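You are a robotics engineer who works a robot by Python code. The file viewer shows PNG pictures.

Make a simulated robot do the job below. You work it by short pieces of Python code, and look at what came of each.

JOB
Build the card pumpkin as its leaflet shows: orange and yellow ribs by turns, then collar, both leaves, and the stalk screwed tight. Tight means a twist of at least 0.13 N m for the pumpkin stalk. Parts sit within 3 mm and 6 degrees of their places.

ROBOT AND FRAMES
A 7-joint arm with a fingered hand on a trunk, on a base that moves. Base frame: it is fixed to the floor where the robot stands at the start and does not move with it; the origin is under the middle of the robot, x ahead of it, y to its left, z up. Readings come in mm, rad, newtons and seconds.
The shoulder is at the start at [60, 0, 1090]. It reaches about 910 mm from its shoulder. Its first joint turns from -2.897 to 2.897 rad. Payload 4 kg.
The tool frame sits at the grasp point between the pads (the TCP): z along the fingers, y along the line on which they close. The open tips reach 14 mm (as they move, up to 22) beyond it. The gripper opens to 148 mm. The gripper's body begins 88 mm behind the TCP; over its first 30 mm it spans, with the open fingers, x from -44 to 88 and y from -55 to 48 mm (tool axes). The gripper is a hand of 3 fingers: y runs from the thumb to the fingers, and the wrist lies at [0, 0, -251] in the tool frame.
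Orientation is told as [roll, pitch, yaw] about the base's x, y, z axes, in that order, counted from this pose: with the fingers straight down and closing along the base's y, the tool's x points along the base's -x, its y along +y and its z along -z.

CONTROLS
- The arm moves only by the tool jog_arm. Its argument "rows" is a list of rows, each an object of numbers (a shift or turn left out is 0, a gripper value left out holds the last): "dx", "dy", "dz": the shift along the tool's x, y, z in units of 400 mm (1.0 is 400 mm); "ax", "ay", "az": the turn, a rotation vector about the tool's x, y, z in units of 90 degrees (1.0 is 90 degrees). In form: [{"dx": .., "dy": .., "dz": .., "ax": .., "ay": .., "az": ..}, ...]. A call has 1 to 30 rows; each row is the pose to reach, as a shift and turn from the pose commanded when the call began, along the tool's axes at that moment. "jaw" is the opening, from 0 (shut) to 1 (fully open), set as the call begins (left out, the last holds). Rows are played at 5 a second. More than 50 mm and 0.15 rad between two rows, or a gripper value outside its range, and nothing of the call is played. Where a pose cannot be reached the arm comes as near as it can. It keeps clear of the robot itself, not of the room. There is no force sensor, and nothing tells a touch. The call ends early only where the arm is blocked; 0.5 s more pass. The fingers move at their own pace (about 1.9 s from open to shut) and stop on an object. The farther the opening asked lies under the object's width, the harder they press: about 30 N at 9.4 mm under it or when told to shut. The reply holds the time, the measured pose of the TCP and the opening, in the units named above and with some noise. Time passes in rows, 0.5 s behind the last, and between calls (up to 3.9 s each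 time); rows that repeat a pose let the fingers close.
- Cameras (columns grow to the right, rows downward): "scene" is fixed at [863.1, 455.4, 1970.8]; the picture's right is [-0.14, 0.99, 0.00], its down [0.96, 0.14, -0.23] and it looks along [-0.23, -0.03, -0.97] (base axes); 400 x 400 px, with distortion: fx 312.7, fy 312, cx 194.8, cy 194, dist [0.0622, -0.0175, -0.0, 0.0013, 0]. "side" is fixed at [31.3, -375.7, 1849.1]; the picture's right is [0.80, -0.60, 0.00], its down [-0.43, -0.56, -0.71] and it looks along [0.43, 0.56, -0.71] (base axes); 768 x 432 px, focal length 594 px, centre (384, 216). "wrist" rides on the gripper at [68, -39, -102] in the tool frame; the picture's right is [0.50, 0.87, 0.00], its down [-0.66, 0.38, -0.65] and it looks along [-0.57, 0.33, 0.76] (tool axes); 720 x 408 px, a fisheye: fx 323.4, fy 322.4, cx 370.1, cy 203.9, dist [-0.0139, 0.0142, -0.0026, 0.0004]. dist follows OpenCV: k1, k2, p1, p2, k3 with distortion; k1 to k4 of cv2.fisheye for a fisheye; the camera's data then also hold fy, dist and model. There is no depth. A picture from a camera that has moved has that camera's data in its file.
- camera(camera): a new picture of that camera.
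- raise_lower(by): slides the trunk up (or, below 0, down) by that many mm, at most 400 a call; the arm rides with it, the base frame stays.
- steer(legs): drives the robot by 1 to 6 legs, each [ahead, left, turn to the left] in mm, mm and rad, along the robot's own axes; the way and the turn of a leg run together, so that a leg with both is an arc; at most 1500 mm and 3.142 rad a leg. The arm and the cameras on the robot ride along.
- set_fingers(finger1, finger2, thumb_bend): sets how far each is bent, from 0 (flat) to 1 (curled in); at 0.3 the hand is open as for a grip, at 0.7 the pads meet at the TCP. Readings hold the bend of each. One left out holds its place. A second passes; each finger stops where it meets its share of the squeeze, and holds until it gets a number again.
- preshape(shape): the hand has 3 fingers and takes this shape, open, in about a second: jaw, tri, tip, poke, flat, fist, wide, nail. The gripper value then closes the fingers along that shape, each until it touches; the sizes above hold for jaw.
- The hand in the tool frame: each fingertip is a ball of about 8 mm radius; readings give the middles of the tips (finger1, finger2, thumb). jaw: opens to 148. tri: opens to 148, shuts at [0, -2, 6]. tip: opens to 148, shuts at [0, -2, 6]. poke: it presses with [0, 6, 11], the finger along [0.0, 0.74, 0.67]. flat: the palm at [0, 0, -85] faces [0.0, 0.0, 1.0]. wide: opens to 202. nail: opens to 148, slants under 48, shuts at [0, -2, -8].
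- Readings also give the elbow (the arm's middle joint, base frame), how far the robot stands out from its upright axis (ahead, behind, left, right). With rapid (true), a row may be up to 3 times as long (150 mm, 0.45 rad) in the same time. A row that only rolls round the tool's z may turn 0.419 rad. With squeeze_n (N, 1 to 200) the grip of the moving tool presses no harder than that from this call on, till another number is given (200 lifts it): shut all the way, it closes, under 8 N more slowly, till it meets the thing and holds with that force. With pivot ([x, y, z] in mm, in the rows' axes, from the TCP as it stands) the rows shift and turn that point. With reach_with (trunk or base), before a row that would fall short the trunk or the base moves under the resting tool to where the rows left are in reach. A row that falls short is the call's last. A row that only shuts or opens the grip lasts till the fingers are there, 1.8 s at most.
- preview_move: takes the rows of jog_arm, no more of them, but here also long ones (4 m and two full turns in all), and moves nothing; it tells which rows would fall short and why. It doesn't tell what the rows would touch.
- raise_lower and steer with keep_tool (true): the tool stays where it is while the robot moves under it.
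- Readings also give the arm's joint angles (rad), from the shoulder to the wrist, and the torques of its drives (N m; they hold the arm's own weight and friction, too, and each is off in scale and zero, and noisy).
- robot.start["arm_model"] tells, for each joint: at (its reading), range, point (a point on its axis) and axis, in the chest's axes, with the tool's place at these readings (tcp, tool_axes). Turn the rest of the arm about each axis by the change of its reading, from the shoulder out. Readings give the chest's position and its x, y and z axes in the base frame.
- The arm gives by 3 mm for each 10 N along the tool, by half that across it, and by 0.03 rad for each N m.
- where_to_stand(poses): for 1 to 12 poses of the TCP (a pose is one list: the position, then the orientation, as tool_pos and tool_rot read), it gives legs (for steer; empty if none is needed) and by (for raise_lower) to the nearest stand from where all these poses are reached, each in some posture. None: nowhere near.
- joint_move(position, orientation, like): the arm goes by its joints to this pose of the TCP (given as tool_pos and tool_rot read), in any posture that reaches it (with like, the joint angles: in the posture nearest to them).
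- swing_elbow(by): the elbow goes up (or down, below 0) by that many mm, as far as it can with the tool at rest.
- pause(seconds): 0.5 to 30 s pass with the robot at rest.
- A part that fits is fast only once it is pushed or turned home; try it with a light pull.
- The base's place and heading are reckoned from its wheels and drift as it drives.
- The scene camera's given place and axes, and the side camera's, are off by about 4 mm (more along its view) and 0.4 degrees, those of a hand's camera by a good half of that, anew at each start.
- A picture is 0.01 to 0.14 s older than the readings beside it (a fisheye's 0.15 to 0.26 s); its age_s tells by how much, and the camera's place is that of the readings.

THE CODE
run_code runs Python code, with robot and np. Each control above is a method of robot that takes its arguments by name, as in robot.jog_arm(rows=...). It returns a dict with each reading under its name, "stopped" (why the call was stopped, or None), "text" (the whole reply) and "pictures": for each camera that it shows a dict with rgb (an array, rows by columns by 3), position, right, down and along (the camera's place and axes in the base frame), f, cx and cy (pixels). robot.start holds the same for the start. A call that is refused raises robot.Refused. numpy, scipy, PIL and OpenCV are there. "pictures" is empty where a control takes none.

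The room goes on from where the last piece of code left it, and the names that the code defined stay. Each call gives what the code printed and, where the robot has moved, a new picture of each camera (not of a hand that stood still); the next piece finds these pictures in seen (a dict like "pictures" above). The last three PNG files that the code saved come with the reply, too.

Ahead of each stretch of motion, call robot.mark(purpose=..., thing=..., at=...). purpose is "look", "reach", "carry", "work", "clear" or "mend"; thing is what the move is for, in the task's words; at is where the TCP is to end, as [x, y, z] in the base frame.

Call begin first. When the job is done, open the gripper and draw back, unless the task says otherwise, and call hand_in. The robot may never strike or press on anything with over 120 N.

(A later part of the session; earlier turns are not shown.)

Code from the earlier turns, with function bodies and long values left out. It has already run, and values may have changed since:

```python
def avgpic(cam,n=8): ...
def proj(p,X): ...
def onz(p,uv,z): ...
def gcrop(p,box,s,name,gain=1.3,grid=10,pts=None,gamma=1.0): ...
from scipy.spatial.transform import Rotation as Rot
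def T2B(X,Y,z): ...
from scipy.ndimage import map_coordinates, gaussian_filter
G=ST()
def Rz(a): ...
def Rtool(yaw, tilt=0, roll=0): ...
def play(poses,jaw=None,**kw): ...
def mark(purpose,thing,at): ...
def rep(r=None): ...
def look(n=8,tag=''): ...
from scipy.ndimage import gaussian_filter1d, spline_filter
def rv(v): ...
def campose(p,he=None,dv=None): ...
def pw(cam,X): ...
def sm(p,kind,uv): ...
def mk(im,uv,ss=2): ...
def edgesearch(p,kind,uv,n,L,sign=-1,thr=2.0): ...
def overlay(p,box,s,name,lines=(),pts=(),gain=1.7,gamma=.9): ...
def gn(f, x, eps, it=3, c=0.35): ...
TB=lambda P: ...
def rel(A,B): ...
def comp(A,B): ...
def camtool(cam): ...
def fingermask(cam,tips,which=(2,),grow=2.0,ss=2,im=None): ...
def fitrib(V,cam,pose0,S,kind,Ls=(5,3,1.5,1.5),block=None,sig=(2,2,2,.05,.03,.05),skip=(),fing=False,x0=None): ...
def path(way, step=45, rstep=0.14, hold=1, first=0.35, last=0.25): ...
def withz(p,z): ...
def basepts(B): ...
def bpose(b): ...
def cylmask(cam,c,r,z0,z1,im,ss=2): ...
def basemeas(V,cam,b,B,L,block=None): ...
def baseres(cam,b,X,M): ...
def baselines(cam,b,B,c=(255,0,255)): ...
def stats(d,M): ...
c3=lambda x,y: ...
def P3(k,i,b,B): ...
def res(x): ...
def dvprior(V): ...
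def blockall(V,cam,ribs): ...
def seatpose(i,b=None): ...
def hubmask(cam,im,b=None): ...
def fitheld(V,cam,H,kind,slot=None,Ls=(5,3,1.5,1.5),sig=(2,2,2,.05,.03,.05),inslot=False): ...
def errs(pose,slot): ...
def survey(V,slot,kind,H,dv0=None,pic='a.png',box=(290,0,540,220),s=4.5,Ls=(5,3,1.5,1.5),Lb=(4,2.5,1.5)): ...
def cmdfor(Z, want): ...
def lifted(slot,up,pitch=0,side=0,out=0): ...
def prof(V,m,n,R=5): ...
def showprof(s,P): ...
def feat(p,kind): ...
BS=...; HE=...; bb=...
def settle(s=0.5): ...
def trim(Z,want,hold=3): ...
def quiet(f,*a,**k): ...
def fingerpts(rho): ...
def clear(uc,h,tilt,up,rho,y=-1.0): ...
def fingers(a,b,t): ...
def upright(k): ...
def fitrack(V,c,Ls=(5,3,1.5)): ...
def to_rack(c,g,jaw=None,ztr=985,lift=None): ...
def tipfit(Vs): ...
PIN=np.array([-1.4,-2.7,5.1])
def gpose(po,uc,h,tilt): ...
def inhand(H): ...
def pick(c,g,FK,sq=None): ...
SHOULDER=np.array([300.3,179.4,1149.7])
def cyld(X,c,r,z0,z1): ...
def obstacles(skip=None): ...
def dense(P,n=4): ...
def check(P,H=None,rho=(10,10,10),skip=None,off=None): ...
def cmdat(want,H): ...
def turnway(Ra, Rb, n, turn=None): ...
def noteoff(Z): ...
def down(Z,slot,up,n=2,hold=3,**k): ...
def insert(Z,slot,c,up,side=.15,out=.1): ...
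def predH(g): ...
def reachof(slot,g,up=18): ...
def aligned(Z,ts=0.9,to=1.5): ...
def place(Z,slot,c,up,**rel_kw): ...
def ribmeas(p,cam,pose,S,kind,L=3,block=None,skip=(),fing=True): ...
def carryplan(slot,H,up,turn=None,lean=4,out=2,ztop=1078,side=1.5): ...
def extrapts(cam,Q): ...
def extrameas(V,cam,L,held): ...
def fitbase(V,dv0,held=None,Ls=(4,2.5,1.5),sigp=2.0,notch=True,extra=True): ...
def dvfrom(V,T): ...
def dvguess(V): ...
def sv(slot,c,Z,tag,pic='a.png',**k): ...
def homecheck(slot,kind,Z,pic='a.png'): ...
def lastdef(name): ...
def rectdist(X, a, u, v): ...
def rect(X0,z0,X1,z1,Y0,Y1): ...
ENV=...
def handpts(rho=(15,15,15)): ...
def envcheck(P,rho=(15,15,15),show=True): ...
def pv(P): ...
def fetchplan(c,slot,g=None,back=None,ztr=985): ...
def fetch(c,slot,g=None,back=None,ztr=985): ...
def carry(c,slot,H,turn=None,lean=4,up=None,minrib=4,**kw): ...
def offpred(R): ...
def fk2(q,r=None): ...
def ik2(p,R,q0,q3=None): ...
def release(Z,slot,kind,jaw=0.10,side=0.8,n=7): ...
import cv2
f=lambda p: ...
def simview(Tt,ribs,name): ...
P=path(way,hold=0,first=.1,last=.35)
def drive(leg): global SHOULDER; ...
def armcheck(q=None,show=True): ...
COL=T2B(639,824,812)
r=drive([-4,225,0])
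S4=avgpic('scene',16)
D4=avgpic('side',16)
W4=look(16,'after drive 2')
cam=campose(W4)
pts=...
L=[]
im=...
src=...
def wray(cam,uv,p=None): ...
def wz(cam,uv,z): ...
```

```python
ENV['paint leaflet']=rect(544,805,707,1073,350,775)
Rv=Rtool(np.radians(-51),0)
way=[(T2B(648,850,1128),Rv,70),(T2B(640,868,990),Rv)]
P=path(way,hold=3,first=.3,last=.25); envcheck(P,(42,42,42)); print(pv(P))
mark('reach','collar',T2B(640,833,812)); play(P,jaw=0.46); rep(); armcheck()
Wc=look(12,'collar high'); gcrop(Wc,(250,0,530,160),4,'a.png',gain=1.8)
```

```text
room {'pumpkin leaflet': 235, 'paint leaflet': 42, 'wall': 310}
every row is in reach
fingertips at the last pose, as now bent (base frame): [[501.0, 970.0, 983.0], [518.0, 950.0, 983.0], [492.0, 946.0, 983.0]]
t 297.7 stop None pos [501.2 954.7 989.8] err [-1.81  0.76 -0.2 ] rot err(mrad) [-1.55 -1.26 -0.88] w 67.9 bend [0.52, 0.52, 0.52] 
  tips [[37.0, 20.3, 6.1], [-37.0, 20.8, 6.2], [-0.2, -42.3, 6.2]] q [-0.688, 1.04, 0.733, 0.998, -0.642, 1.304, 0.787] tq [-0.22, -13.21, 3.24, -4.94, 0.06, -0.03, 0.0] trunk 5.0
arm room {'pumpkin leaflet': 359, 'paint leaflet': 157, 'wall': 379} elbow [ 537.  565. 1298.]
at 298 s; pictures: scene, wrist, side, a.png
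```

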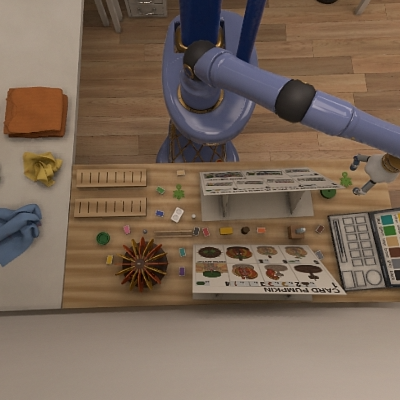

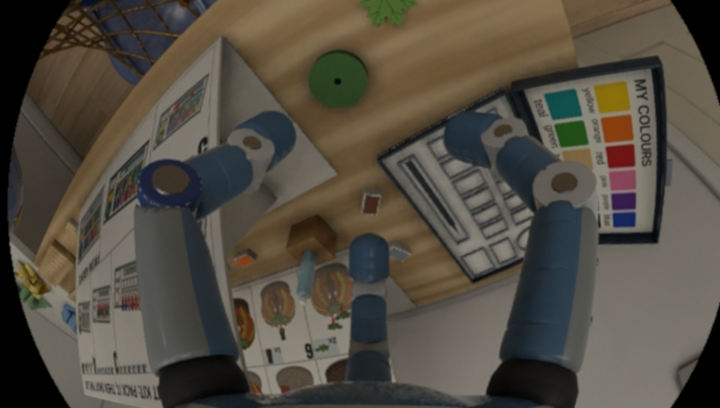

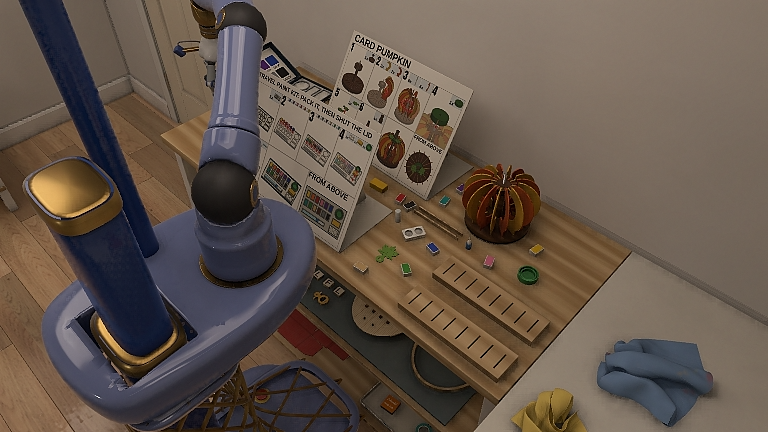

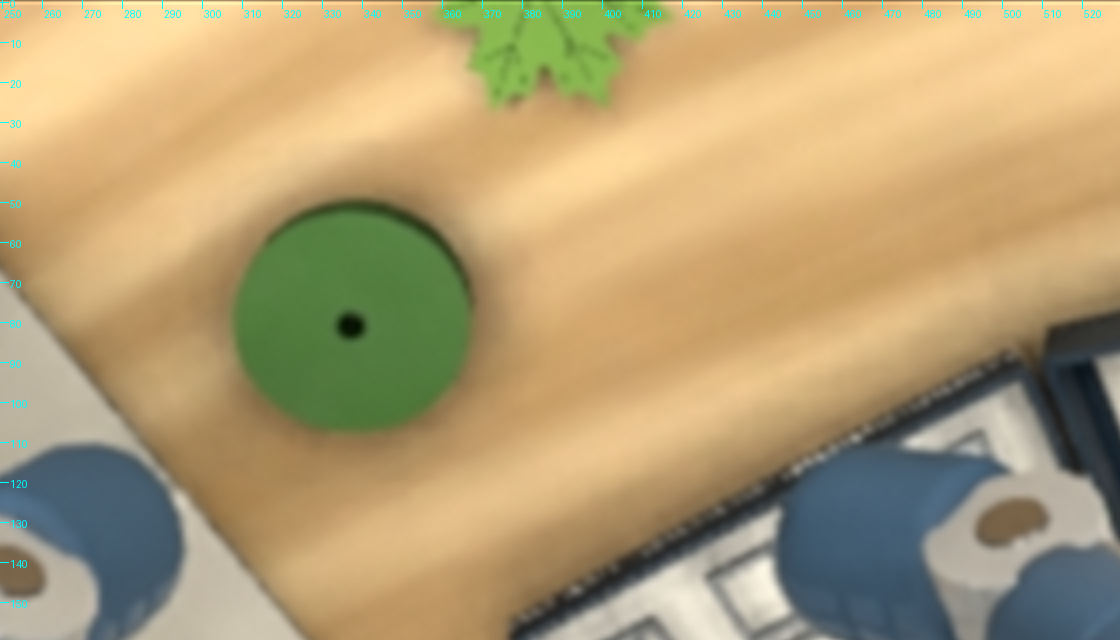

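```python
for n in ['edgesearch','feat','gn','look','camtool','mk','fingermask','overlay','extrameas','basemeas','blockall','ribmeas','ribres','dvfrom']:
    d=lastdef(n); print('#',n,d[0] if d else None); print(d[1] if d else '')
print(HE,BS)
```

```text
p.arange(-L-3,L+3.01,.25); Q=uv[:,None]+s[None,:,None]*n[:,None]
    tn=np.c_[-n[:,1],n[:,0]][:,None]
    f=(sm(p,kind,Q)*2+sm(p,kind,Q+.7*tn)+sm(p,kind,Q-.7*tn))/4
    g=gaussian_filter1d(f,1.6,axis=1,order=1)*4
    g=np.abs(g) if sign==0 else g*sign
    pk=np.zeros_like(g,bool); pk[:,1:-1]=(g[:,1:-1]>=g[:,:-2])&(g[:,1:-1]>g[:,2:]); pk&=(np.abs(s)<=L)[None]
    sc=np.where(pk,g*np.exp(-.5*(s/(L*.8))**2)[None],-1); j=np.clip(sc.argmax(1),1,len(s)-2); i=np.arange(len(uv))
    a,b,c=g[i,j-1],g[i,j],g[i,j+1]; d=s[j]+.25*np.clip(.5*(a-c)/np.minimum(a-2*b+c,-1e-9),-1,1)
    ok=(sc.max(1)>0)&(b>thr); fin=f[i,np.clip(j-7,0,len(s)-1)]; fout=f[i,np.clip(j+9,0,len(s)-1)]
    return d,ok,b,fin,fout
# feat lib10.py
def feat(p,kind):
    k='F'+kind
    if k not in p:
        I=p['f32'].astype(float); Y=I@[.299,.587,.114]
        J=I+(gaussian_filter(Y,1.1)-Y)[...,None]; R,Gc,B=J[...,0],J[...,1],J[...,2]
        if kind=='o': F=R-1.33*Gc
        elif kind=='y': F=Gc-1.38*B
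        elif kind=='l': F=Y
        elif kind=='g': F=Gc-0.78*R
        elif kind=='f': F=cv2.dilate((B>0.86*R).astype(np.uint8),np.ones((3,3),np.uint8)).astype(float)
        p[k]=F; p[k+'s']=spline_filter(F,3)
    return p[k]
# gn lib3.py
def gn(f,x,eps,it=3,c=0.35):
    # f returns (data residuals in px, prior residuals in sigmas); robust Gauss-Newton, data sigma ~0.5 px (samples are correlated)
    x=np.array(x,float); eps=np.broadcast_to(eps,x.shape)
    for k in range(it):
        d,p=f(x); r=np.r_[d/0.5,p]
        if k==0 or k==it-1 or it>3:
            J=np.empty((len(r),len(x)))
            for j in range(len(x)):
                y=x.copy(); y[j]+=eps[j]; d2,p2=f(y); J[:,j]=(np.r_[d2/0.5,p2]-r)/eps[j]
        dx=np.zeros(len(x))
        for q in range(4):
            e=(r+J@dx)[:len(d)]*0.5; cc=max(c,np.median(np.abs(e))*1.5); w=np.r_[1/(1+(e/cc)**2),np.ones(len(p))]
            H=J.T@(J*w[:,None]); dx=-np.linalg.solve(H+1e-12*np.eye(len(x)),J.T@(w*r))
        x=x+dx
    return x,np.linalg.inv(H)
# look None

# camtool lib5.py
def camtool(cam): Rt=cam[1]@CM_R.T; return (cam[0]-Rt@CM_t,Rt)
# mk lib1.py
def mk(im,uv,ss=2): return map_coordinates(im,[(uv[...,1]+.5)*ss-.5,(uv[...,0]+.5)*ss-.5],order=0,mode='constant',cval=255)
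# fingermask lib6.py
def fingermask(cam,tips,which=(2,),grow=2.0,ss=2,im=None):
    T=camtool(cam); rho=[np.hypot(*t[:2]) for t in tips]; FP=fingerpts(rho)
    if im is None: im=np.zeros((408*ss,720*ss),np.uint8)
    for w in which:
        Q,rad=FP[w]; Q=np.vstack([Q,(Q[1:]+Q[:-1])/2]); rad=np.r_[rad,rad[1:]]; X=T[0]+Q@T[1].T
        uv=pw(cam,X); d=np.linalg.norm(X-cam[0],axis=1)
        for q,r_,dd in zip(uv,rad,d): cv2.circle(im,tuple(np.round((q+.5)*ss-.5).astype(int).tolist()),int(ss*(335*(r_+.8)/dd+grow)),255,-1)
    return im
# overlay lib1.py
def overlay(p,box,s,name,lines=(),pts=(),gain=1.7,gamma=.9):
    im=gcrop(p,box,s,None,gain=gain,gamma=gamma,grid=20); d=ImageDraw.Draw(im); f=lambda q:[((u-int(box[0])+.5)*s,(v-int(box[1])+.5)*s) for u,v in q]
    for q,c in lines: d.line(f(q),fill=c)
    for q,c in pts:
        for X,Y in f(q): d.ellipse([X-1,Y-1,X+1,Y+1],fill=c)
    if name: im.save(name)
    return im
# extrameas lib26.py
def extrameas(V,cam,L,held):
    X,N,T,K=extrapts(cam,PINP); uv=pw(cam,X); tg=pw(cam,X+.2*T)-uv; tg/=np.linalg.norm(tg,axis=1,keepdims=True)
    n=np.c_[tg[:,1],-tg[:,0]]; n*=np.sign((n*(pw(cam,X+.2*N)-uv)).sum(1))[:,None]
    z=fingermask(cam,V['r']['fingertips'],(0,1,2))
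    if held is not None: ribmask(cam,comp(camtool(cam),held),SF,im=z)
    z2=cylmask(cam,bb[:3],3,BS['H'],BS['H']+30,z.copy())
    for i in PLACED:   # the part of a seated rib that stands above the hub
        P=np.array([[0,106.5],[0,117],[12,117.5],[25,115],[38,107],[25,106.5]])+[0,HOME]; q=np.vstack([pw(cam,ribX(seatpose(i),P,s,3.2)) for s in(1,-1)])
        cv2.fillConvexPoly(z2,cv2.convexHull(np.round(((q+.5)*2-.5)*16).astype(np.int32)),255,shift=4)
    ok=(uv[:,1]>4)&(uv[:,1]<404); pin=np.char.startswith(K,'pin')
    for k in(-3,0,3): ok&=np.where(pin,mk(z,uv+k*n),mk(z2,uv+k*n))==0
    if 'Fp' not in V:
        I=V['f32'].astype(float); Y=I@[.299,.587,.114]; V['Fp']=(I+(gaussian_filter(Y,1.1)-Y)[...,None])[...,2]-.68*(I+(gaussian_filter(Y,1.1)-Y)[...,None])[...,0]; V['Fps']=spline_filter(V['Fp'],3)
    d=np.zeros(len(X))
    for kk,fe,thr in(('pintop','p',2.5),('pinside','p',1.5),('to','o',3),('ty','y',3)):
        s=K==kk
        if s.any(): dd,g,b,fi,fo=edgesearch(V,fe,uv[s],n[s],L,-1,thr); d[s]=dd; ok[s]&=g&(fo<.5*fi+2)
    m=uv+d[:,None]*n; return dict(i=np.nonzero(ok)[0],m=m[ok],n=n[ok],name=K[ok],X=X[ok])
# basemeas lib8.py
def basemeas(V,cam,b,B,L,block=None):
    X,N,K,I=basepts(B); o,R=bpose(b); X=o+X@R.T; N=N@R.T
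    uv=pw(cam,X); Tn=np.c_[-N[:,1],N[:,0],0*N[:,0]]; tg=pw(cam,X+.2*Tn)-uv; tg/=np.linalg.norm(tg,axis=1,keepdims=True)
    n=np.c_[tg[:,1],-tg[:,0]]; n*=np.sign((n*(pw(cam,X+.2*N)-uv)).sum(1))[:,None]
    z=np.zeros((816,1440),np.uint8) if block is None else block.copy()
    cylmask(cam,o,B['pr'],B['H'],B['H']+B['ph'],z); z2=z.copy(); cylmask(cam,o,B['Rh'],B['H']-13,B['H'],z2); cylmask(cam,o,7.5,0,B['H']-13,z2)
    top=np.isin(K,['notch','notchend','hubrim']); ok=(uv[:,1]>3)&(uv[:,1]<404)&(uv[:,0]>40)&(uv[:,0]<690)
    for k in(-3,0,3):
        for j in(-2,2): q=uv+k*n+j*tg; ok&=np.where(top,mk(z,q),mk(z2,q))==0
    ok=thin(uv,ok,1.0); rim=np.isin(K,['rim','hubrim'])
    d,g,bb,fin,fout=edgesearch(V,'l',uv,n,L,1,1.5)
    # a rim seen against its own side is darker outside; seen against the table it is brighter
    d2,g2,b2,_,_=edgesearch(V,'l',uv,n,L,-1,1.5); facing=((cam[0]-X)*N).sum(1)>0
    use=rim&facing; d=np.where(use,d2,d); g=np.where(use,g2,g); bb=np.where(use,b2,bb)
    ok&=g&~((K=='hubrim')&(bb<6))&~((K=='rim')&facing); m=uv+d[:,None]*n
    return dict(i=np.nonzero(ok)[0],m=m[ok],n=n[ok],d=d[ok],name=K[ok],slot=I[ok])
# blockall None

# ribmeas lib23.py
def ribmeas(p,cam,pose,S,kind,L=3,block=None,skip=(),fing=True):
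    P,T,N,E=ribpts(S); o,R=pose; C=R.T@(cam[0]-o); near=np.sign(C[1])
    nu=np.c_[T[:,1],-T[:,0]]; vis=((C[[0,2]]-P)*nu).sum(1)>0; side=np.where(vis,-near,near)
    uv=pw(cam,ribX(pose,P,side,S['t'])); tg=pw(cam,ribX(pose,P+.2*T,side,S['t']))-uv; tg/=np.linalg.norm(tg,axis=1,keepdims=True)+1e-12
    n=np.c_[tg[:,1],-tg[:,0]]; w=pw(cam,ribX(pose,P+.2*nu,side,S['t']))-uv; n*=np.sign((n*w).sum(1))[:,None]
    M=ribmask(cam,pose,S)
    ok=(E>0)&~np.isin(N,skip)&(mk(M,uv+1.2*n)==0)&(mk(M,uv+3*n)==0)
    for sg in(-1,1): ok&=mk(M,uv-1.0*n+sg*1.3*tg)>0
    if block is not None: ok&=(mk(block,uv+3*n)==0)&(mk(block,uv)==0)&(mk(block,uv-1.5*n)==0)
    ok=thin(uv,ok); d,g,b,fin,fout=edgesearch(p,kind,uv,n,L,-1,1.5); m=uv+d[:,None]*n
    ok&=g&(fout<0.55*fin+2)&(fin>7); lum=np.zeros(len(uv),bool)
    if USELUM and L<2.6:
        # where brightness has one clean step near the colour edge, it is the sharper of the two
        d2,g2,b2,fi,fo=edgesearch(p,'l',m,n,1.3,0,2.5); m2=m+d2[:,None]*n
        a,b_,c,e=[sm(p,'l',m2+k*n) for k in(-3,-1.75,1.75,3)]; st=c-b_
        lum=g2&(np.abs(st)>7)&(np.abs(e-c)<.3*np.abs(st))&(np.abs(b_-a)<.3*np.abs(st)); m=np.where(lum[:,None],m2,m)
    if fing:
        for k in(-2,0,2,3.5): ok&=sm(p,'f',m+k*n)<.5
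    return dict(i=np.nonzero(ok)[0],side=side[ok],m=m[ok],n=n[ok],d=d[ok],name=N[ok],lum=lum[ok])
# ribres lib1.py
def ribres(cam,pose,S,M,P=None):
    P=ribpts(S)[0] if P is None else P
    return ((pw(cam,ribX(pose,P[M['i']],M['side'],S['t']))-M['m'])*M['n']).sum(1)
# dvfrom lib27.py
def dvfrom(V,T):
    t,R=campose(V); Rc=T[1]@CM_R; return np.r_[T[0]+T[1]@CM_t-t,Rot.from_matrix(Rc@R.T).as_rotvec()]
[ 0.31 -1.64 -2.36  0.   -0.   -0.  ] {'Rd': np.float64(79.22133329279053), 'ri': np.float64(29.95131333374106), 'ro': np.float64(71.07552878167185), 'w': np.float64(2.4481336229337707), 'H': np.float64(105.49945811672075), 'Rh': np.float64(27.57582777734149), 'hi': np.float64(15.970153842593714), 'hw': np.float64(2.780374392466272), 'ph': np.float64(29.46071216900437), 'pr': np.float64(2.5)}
at 298 s; pictures: none, as the robot has not moved
```

```python
src='''
def greenfeat(V):
    if 'FG' not in V:
        I=V['f32'].astype(float); Y=I@[.299,.587,.114]; J=I+(gaussian_filter(Y,1.1)-Y)[...,None]
        V['FG']=J[...,1]-np.maximum(J[...,0],J[...,2]); V['FGs']=spline_filter(V['FG'],3)
    feat(V,'l'); feat(V,'f')
def colpts(C,n=120):
    a=np.arange(n)*2*np.pi/n; e=np.c_[np.cos(a),np.sin(a),0*a]; h=e[::4]
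    return np.vstack([C['R']*e,C['R']*e-[0,0,C['t']],C['rh']*h]),np.vstack([e,e,h]),np.array(['top']*n+['bot']*n+['hole']*len(h))
def colmeas(V,cam,pose,C,L,block=None,hole=True):
    greenfeat(V); P,N,K=colpts(C); X=pose[0]+P@pose[1].T; N=N@pose[1].T; T=np.cross(pose[1][:,2],N)
    uv=pw(cam,X); tg=pw(cam,X+.2*T)-uv; tg/=np.linalg.norm(tg,axis=1,keepdims=True); n=np.c_[tg[:,1],-tg[:,0]]; n*=np.sign((n*(pw(cam,X+.2*N)-uv)).sum(1))[:,None]
    k=(K=='top').sum(); gap=((uv[k:2*k]-uv[:k])*n[:k]).sum(1); gap=np.r_[gap,gap,np.zeros(len(X)-2*k)]
    sil=((K=='top')&(gap<-.3))|((K=='bot')&(gap>1.5)); inner=(K=='top')&(gap>2.2)
    d,g,b,fi,fo=edgesearch(V,'G',uv,n,L,-1,.8); m=uv+d[:,None]*n; ok=sil&g&(fo<.4*fi)&(K=='top')
    if L<2.6:
        d2,g2,b2,_,_=edgesearch(V,'l',m,n,1.3,0,2.5); m2=m+d2[:,None]*n; a,b_,c,e=[sm(V,'l',m2+j*n) for j in(-3,-1.75,1.75,3)]; st=c-b_
        lum=g2&(np.abs(st)>7)&(np.abs(e-c)<.35*np.abs(st))&(np.abs(b_-a)<.35*np.abs(st)); m=np.where(lum[:,None],m2,m)
    for sel,sg in((inner,-1),(sil&(K=='bot'),1),((K=='hole')&hole,1)):
        d,g,b,fi,fo=edgesearch(V,'l',uv,n,min(L,3),sg,2.); m=np.where(sel[:,None],uv+d[:,None]*n,m); ok=np.where(sel,g,ok)
    ok&=(uv[:,1]>4)&(uv[:,1]<404)
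    for j in(-2,0,2,3.5):
        ok&=(sm(V,'fin',m+j*n)<.5) if 'Ffin' in V else True
        if block is not None: ok&=mk(block,m+j*n)==0
    return dict(i=np.nonzero(ok)[0],m=m[ok],n=n[ok],name=K[ok])
def colres(cam,pose,C,M):
    P=colpts(C)[0][M['i']]; return ((pw(cam,pose[0]+P@pose[1].T)-M['m'])*M['n']).sum(1)
def collines(cam,pose,C):
    P,N,K=colpts(C); return [(pw(cam,pose[0]+P[K==k]@pose[1].T),c) for k,c in(('top',(0,255,255)),('bot',(255,0,255)),('hole',(255,255,255)))]
'''
open('lib34.py','w').write(src); exec(src)
print(lastdef('edgesearch')[1][:200]); print(lastdef('sm'))
cam=campose(Wc); ZT=805.
c0=wz(cam,(336.5,80.3),818)[0]; x=np.r_[c0[:2],27.,13.,3.3]
mkc=lambda x:((np.r_[x[:2],ZT+x[3]],np.eye(3)),dict(R=x[2],t=x[3],rh=x[4]))
for L in (4,2.5,1.5,1.5):
    M=colmeas(Wc,cam,*mkc(x),L); x,Cv=gn(lambda x:(colres(cam,*mkc(x),M),np.array([(x[3]-13)/5])),x,1e-4,3)
print(x,TB(mkc(x)[0][0]),len(M['i']),np.median(np.abs(colres(cam,*mkc(x),M))),np.sqrt(np.diag(Cv)))
overlay(Wc,(290,35,385,125),9,'a.png',collines(cam,*mkc(x)),[(M['m'],(255,255,0))]); xc1=x.copy(); camc1=cam
gcrop(Wc,(180,20,360,290),3.5,'b.png',gain=1.8)
for px in ((222,37.5),(336,174)): print(px,TB(wz(cam,px,807)).round(1))
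```

```text
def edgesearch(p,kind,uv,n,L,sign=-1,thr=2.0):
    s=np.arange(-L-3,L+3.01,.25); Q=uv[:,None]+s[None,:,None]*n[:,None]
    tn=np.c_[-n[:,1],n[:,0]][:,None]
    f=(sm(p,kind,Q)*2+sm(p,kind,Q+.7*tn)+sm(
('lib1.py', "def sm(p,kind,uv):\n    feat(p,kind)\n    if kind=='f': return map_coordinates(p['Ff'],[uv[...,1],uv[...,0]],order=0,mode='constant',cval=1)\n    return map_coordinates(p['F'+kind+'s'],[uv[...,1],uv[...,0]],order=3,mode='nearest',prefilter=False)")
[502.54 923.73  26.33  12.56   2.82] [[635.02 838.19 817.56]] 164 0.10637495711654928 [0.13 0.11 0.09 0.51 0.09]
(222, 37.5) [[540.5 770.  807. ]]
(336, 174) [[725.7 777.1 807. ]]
at 298 s; pictures: a.png, b.png
```

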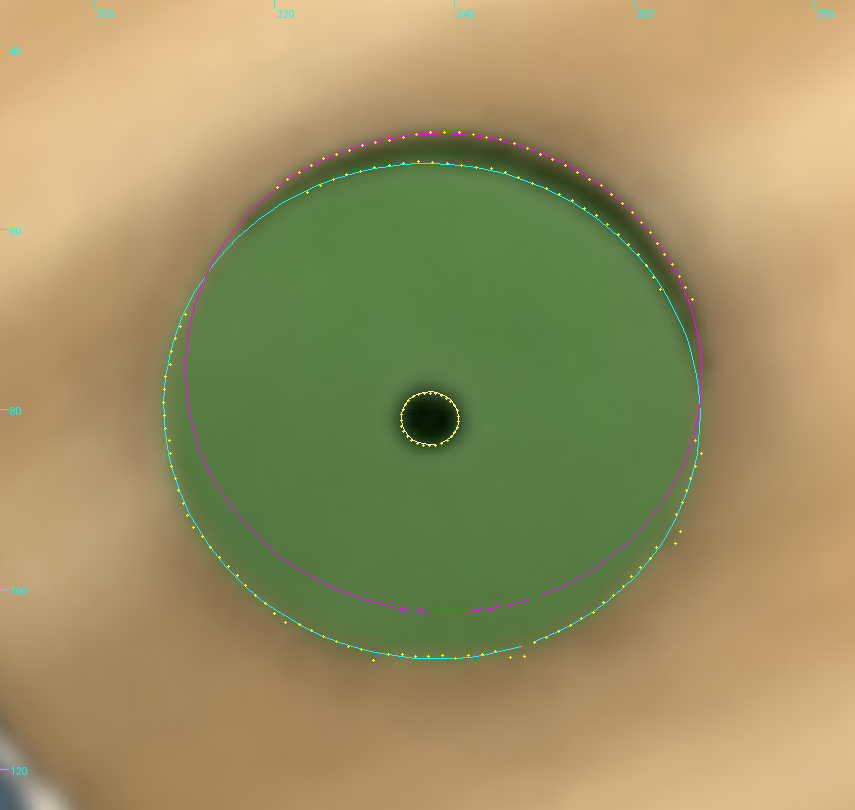

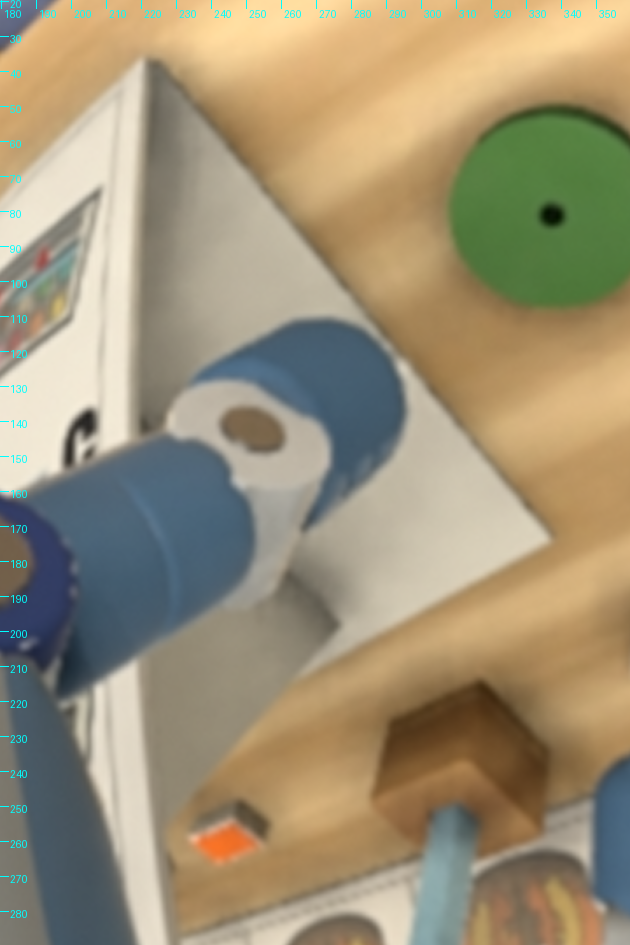

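```python
ENV['paint leaflet']=rect(542,805,703,1073,355,775)
TOFF=PIN-[0,-3.1,5.6]
T=camtool(camc1); off=T[0]+T[1]@TOFF-Wc['cmd'][0]; print('true tcp - cmd',off,1e3*Rot.from_matrix(T[1]@G.R.T).as_rotvec())
pre=np.r_[xc1[:2],852]-off
P=path([(withz(pre,900)+4*(T2B(0,1,0)-T2B(0,0,0)),Rv,30),(pre,Rv)],hold=3,first=.3,last=.2); envcheck([(p+off,R) for p,R in P]+[(withz(pre,818)+off,Rv)],(42,42,42)); print(pv(P))
mark('reach','collar',withz(pre,819)); play(P); rep(); armcheck()
Wd=look(12,'collar pre'); cam=campose(Wd)
x=np.r_[xc1[:2],ZT,xc1[2:]]; mk2=lambda x:((np.r_[x[:2],x[2]+x[4]],np.eye(3)),dict(R=x[3],t=x[4],rh=x[5]))
blk=fingermask(cam,Wd['r']['fingertips'],(0,1,2))
for L in (9,5,2.5,1.5,1.5):
    M=colmeas(Wd,cam,*mk2(x),L,blk); x,Cv=gn(lambda x:(colres(cam,*mk2(x),M),np.array([(x[3]-26.33*(camc1[0][2]-x[2]-x[4])/(camc1[0][2]-817.56))/.1,(x[4]-12.6)/2])),x,1e-4,3,c=.35 if L<2.6 else 1.5)
print(x,len(M['i']),np.median(np.abs(colres(cam,*mk2(x),M))),np.sqrt(np.diag(Cv))); xc2=x.copy(); camc2=cam
overlay(Wd,(290,60,450,220),6,'a.png',collines(cam,*mk2(x)),[(M['m'],(255,255,0))])
```

```text
true tcp - cmd [-2.99  2.02 -0.66] [-3.25  3.66 -1.44]
room {'pumpkin leaflet': 153, 'paint leaflet': 11, 'wall': 354}
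every row is in reach
fingertips at the last pose, as now bent (base frame): [[499.0, 965.0, 846.0], [545.0, 909.0, 846.0], [473.0, 897.0, 846.0]]
t 299.6 stop None pos [507.3 920.2 850.3] err [ 1.76 -1.5  -2.36] rot err(mrad) [ 0.    0.   -0.88] w 67.9 bend [0.52, 0.52, 0.52] 
  tips [[37.0, 20.3, 6.1], [-37.0, 20.8, 6.2], [-0.2, -42.3, 6.2]] q [-0.632, 1.161, 0.649, 1.222, -0.728, 0.99, 0.855] tq [-0.19, -13.74, 3.37, -4.05, 0.09, -0.03, 0.06] trunk 5.0
arm room {'pumpkin leaflet': 286, 'paint leaflet': 48, 'wall': 380} elbow [ 562.  560. 1257.]
[502.84 922.25 803.64  26.4   13.18   3.16] 184 0.1218962656184003 [0.55 0.24 1.23 0.2  0.25 0.06]
at 300 s; pictures: scene, wrist, side, a.png
```

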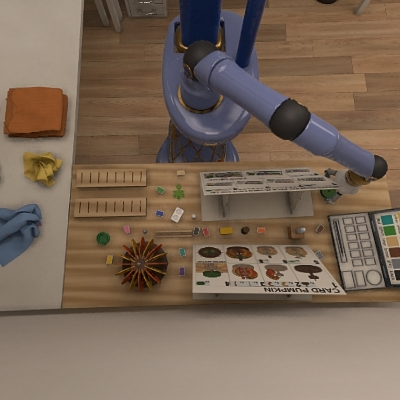

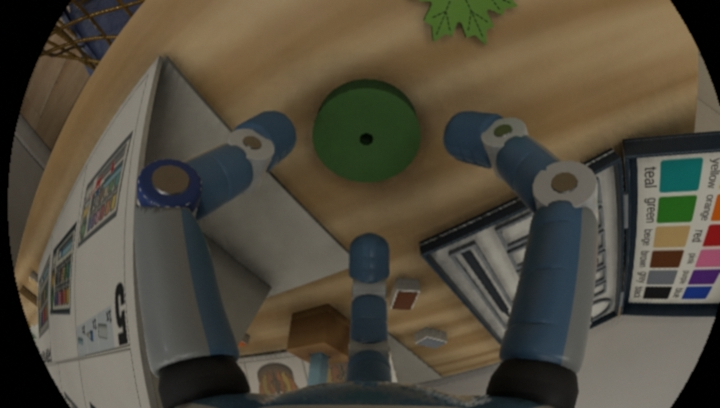

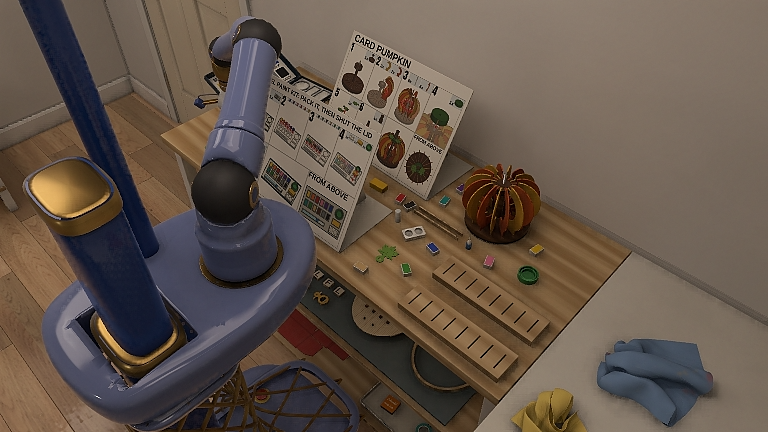

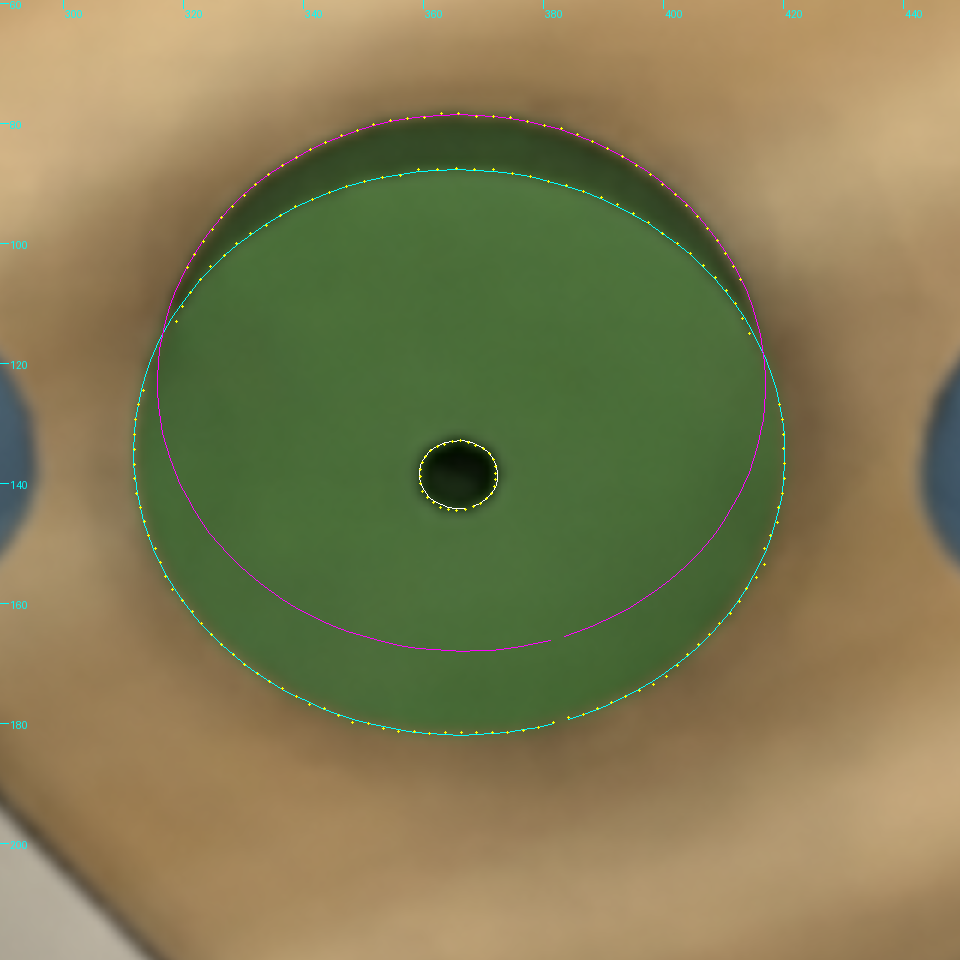

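```python
def fitcol(V,cam,c0,C,free=('R',),Ls=(5,2.5,1.5,1.5),blk=None):
    # level collar; with R given, the place comes out in 3D
    x=np.r_[c0,C['t'],C['rh']]; f=lambda x:((x[:3],np.eye(3)),dict(R=C['R'],t=x[3],rh=x[4]))
    for L in Ls:
        M=colmeas(V,cam,*f(x),L,blk); x,Cv=gn(lambda x:(colres(cam,*f(x),M),np.array([(x[3]-C['t'])/1])),x,1e-4,3,c=.35 if L<2.6 else 1.5)
    return x,M,np.median(np.abs(colres(cam,*f(x),M)))
CC=dict(R=26.4,t=13.1,rh=3.15)
for w in (0,1):
    res=[]
    for V in (Wc,Wd):
        cam=campose(V,dv=w*dvprior(V)); x,M,med=fitcol(V,cam,np.r_[xc2[:2],817],CC,blk=fingermask(cam,V['r']['fingertips'],(0,1,2))); res.append((cam[0][2],cam[0][2]-x[2],x))
    s=(res[0][0]-res[1][0])/(res[0][1]-res[1][1]); print(w,'scale',s,'R',26.4*s,'top z',res[1][0]-s*res[1][1],res[0][2],res[1][2])
cam=campose(Wd,dv=dvprior(Wd)); T=camtool(cam); print('true tcp-cmd',T[0]+T[1]@TOFF-Wd['cmd'][0],dvprior(Wd))
```

```text
0 scale 0.9996397851604609 R 26.39049032823617 top z 816.8654741023624 [502.77 923.54 816.77  12.73   2.83] [502.84 922.25 816.82  13.19   3.16]
1 scale 1.0078256110855208 R 26.60659613265775 top z 815.7066447090799 [503.08 922.63 817.85  12.73   2.83] [502.31 920.97 816.78  13.19   3.16]
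true tcp-cmd [-0.23  0.05 -0.15] [-0.53 -1.28 -0.03  0.    0.    0.  ]
at 300 s; pictures: none, as the robot has not moved
```

```python
CC=dict(R=26.5,t=13.2,rh=3.16)
tg=np.array([502.6,921.0,818.8]); mark('reach','collar',tg)
play([(withz(tg,843),Rv),(withz(tg,829),Rv),(withz(tg,821),Rv),(tg,Rv)]); rep()
play([(tg,Rv)],jaw=0.0,squeeze_n=12); rep()
We=look(12,'collar gripped'); cam=campose(We,dv=dvprior(We)); blk=fingermask(cam,We['r']['fingertips'],(0,1,2))
x,M,med=fitcol(We,cam,np.r_[502.3,921,816.3],CC,blk=blk); print(x,med,len(M['i']),'cam z',cam[0][2]); T=camtool(cam); print('in tool',rel(T,(x[:3],np.eye(3)))[0])
overlay(We,(280,90,470,270),5,'a.png',collines(cam,(x[:3],np.eye(3)),dict(CC,t=x[3],rh=x[4])),[(M['m'],(255,255,0))])
```

```text
t 300.8 stop None pos [503.5 922.4 818.5] err [ 0.9  1.4 -0.3] rot err(mrad) [ 0.    0.   -0.88] w 67.9 bend [0.52, 0.52, 0.52] 
  tips [[37.0, 20.3, 6.1], [-37.0, 20.8, 6.2], [-0.2, -42.3, 6.2]] q [-0.653, 1.218, 0.62, 1.206, -0.742, 0.939, 0.867] tq [-0.08, -13.61, 3.24, -3.83, 0.05, -0.12, 0.05] trunk 5.0
t 302.1 stop None pos [503.4 922.4 818.7] err [ 0.8  1.4 -0.1] rot err(mrad) [ 0.    0.   -0.88] w 44.0 bend [0.57, 0.57, 0.59] 
  tips [[27.9, 17.2, 6.2], [-28.3, 16.3, 6.0], [0.7, -28.3, 6.3]] q [-0.653, 1.218, 0.62, 1.208, -0.742, 0.939, 0.867] tq [-0.15, -13.27, 3.3, -4.39, 0.02, -0.07, 0.08] trunk 5.0
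Traceback (most recent call last):
  File "code121", line 6, in <module>
    x,M,med=fitcol(We,cam,np.r_[502.3,921,816.3],CC,blk=blk); print(x,med,len(M['i']),'cam z',cam[0][2]); T=camtool(cam); print('in tool',rel(T,(x[:3],np.eye(3)))[0])
            ~~~~~~^^^^^^^^^^^^^^^^^^^^^^^^^^^^^^^^^^^^^^^^^^
  File "code120", line 5, in fitcol
    M=colmeas(V,cam,*f(x),L,blk); x,Cv=gn(lambda x:(colres(cam,*f(x),M),np.array([(x[3]-C['t'])/1])),x,1e-4,3,c=.35 if L<2.6 else 1.5)
                                       ~~^^^^^^^^^^^^^^^^^^^^^^^^^^^^^^^^^^^^^^^^^^^^^^^^^^^^^^^^^^^^^^^^^^^^^^^^^^^^^^^^^^^^^^^^^^^^^
numpy.linalg.LinAlgError: Singular matrix
at 302 s; pictures: scene, wrist, side
```

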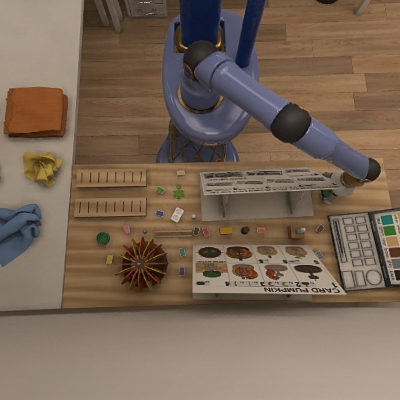

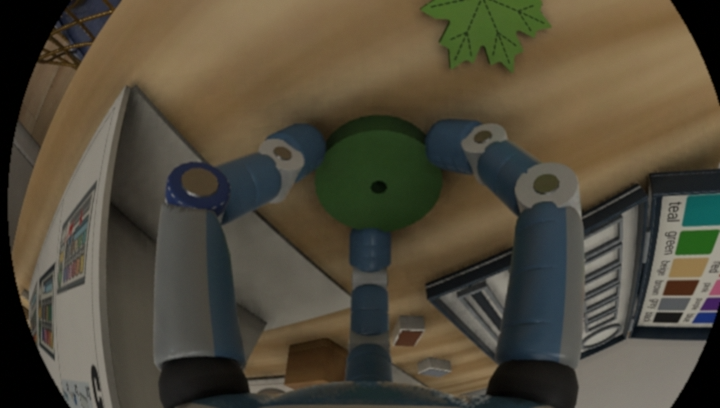

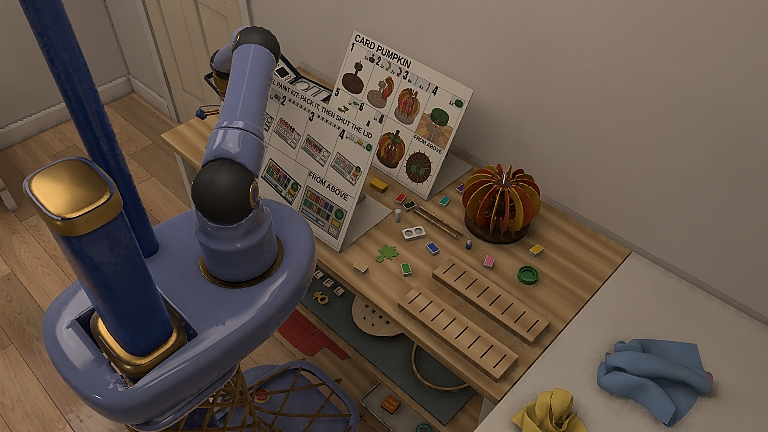

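```python
src='''
def fitcolheld(V,cam,Hc,Ls=(5,2.5,1.5,1.5),hole=True,sig=(3,3,3,.06,.06)):
    T=camtool(cam); p0=comp(T,Hc); x=np.zeros(5); blk=fingermask(cam,V['r']['fingertips'],(0,1,2),grow=1.)
    f=lambda x:(p0[0]+x[:3],rv(np.r_[x[3:],0])@p0[1])
    for L in Ls:
        M=colmeas(V,cam,f(x),CC,L,blk,hole); x,Cv=gn(lambda x:(colres(cam,f(x),CC,M),x/np.array(sig)),x,1e-4,3,c=.35 if L<2.6 else 1.5)
    po=f(x); d=colres(cam,po,CC,M)
    return dict(pose=po,H=rel(T,po),M=M,med=np.median(np.abs(d)),n=len(d),sd=np.sqrt(np.diag(Cv)),d=d)
'''
open('lib35.py','w').write(src); exec(src)
cam=campose(We,dv=dvprior(We)); T=camtool(cam); c0=wz(cam,(379,186.5),816.3)[0]
FC=fitcolheld(We,cam,rel(T,(c0,np.eye(3)))); print(FC['pose'][0],np.degrees(FC['pose'][1][:2,2]),FC['H'][0],FC['med'],FC['n'],FC['sd'])
for k in('top','bot','hole'): s=FC['M']['name']==k; print(k,s.sum(),FC['d'][s].mean().round(2))
overlay(We,(280,90,470,270),5,'a.png',collines(cam,FC['pose'],CC),[(FC['M']['m'],(255,255,0))]); rep()
gcrop(We,(400,0,570,90),6,'b.png',gain=1.8)
```

```text
[505.21 924.75 815.31] [0.06 0.14] [-1.55  4.78  3.21] 0.1548409629009737 143 [0.08 0.05 0.13 0.   0.  ]
top 82 0.02
bot 31 -0.05
hole 30 -0.2
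t 302.1 stop None pos [503.4 922.4 818.7] err [ 0.8  1.4 -0.1] rot err(mrad) [ 0.    0.   -0.88] w 44.0 bend [0.57, 0.57, 0.59] 
  tips [[27.9, 17.2, 6.2], [-28.3, 16.3, 6.0], [0.7, -28.3, 6.3]] q [-0.653, 1.218, 0.62, 1.208, -0.742, 0.939, 0.867] tq [-0.15, -13.27, 3.3, -4.39, 0.02, -0.07, 0.08] trunk 5.0
at 302 s; pictures: a.png, b.png
```

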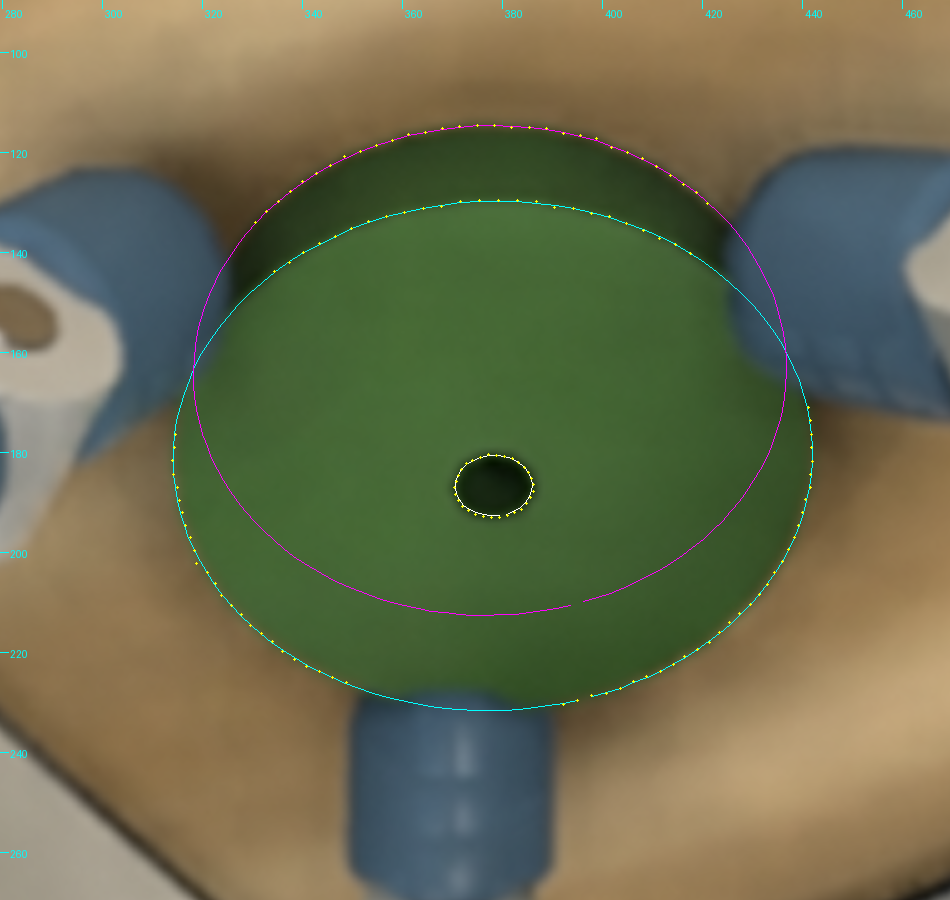

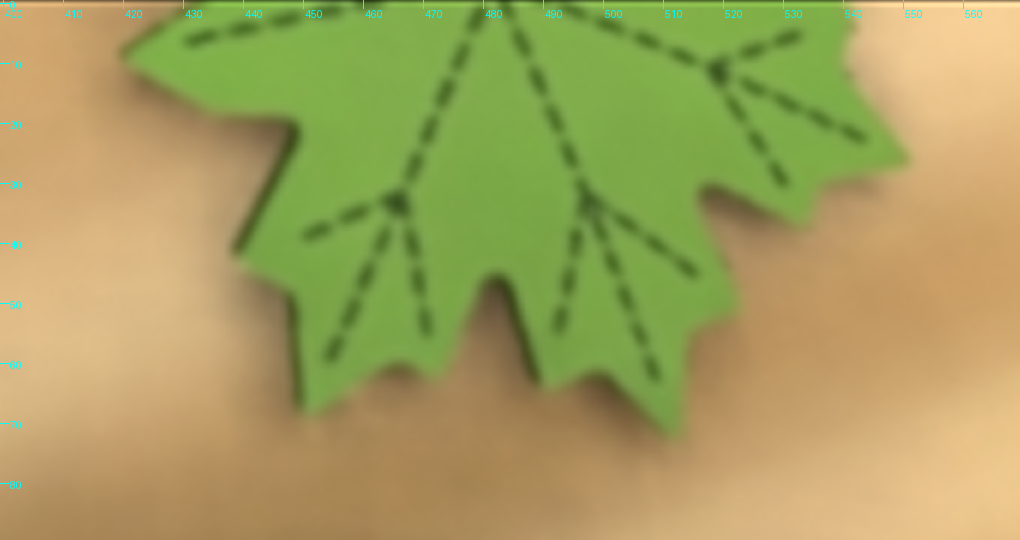

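```python
HC=FC['H']; p0=TB(G.p)[0]; print(p0,TB(SHOULDER))
way=[(T2B(p0[0],p0[1]+1,850),Rv,15),(T2B(p0[0]+3,p0[1]+22,960),Rv,50),(T2B(655,850,1140),Rv,70),(T2B(790,460,1125),Rv,100),(T2B(900,143,1055),Rv)]
P=path(way,hold=3,first=.12,last=.25); envcheck(P,(33,33,29)); t=pv(P); print(len(P),t,max(np.linalg.norm(p-251*R[:,2]-SHOULDER) for p,R in P))
assert t.startswith('every')
mark('carry','collar',T2B(895,148,955)); play(P); rep(); armcheck()
WA=look(16,'collar hover A'); gcrop(WA,(220,0,520,250),3.6,'a.png',gain=1.9)
```

```text
[634.67 835.49 818.8 ] [[ 317.56  351.34 1149.7 ]]
room {'pumpkin leaflet': 100, 'paint leaflet': 9, 'wall': 99}
30 every row is in reach
fingertips at the last pose, as now bent (base frame): [[865.0, 311.0, 1047.0], [900.0, 266.0, 1047.0], [848.0, 260.0, 1047.0]] 638.0251702434339
t 308.3 stop None pos [ 868.6  278.4 1051.7] err [ 0.1   2.43 -3.3 ] rot err(mrad) [ 0.    0.   -0.88] w 44.9 bend [0.57, 0.57, 0.59] 
  tips [[28.1, 16.3, 5.2], [-28.3, 16.3, 6.0], [-0.5, -26.9, 6.5]] q [0.588, 1.005, 0.658, 0.798, -0.545, 1.468, -0.658] tq [0.02, -13.67, 2.31, -5.03, 0.02, -0.09, 0.11] trunk 5.0
arm room {'pumpkin leaflet': 260, 'paint leaflet': 235, 'wall': 118} elbow [ 580.  205. 1306.]
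at 308 s; pictures: scene, wrist, side, a.png
```

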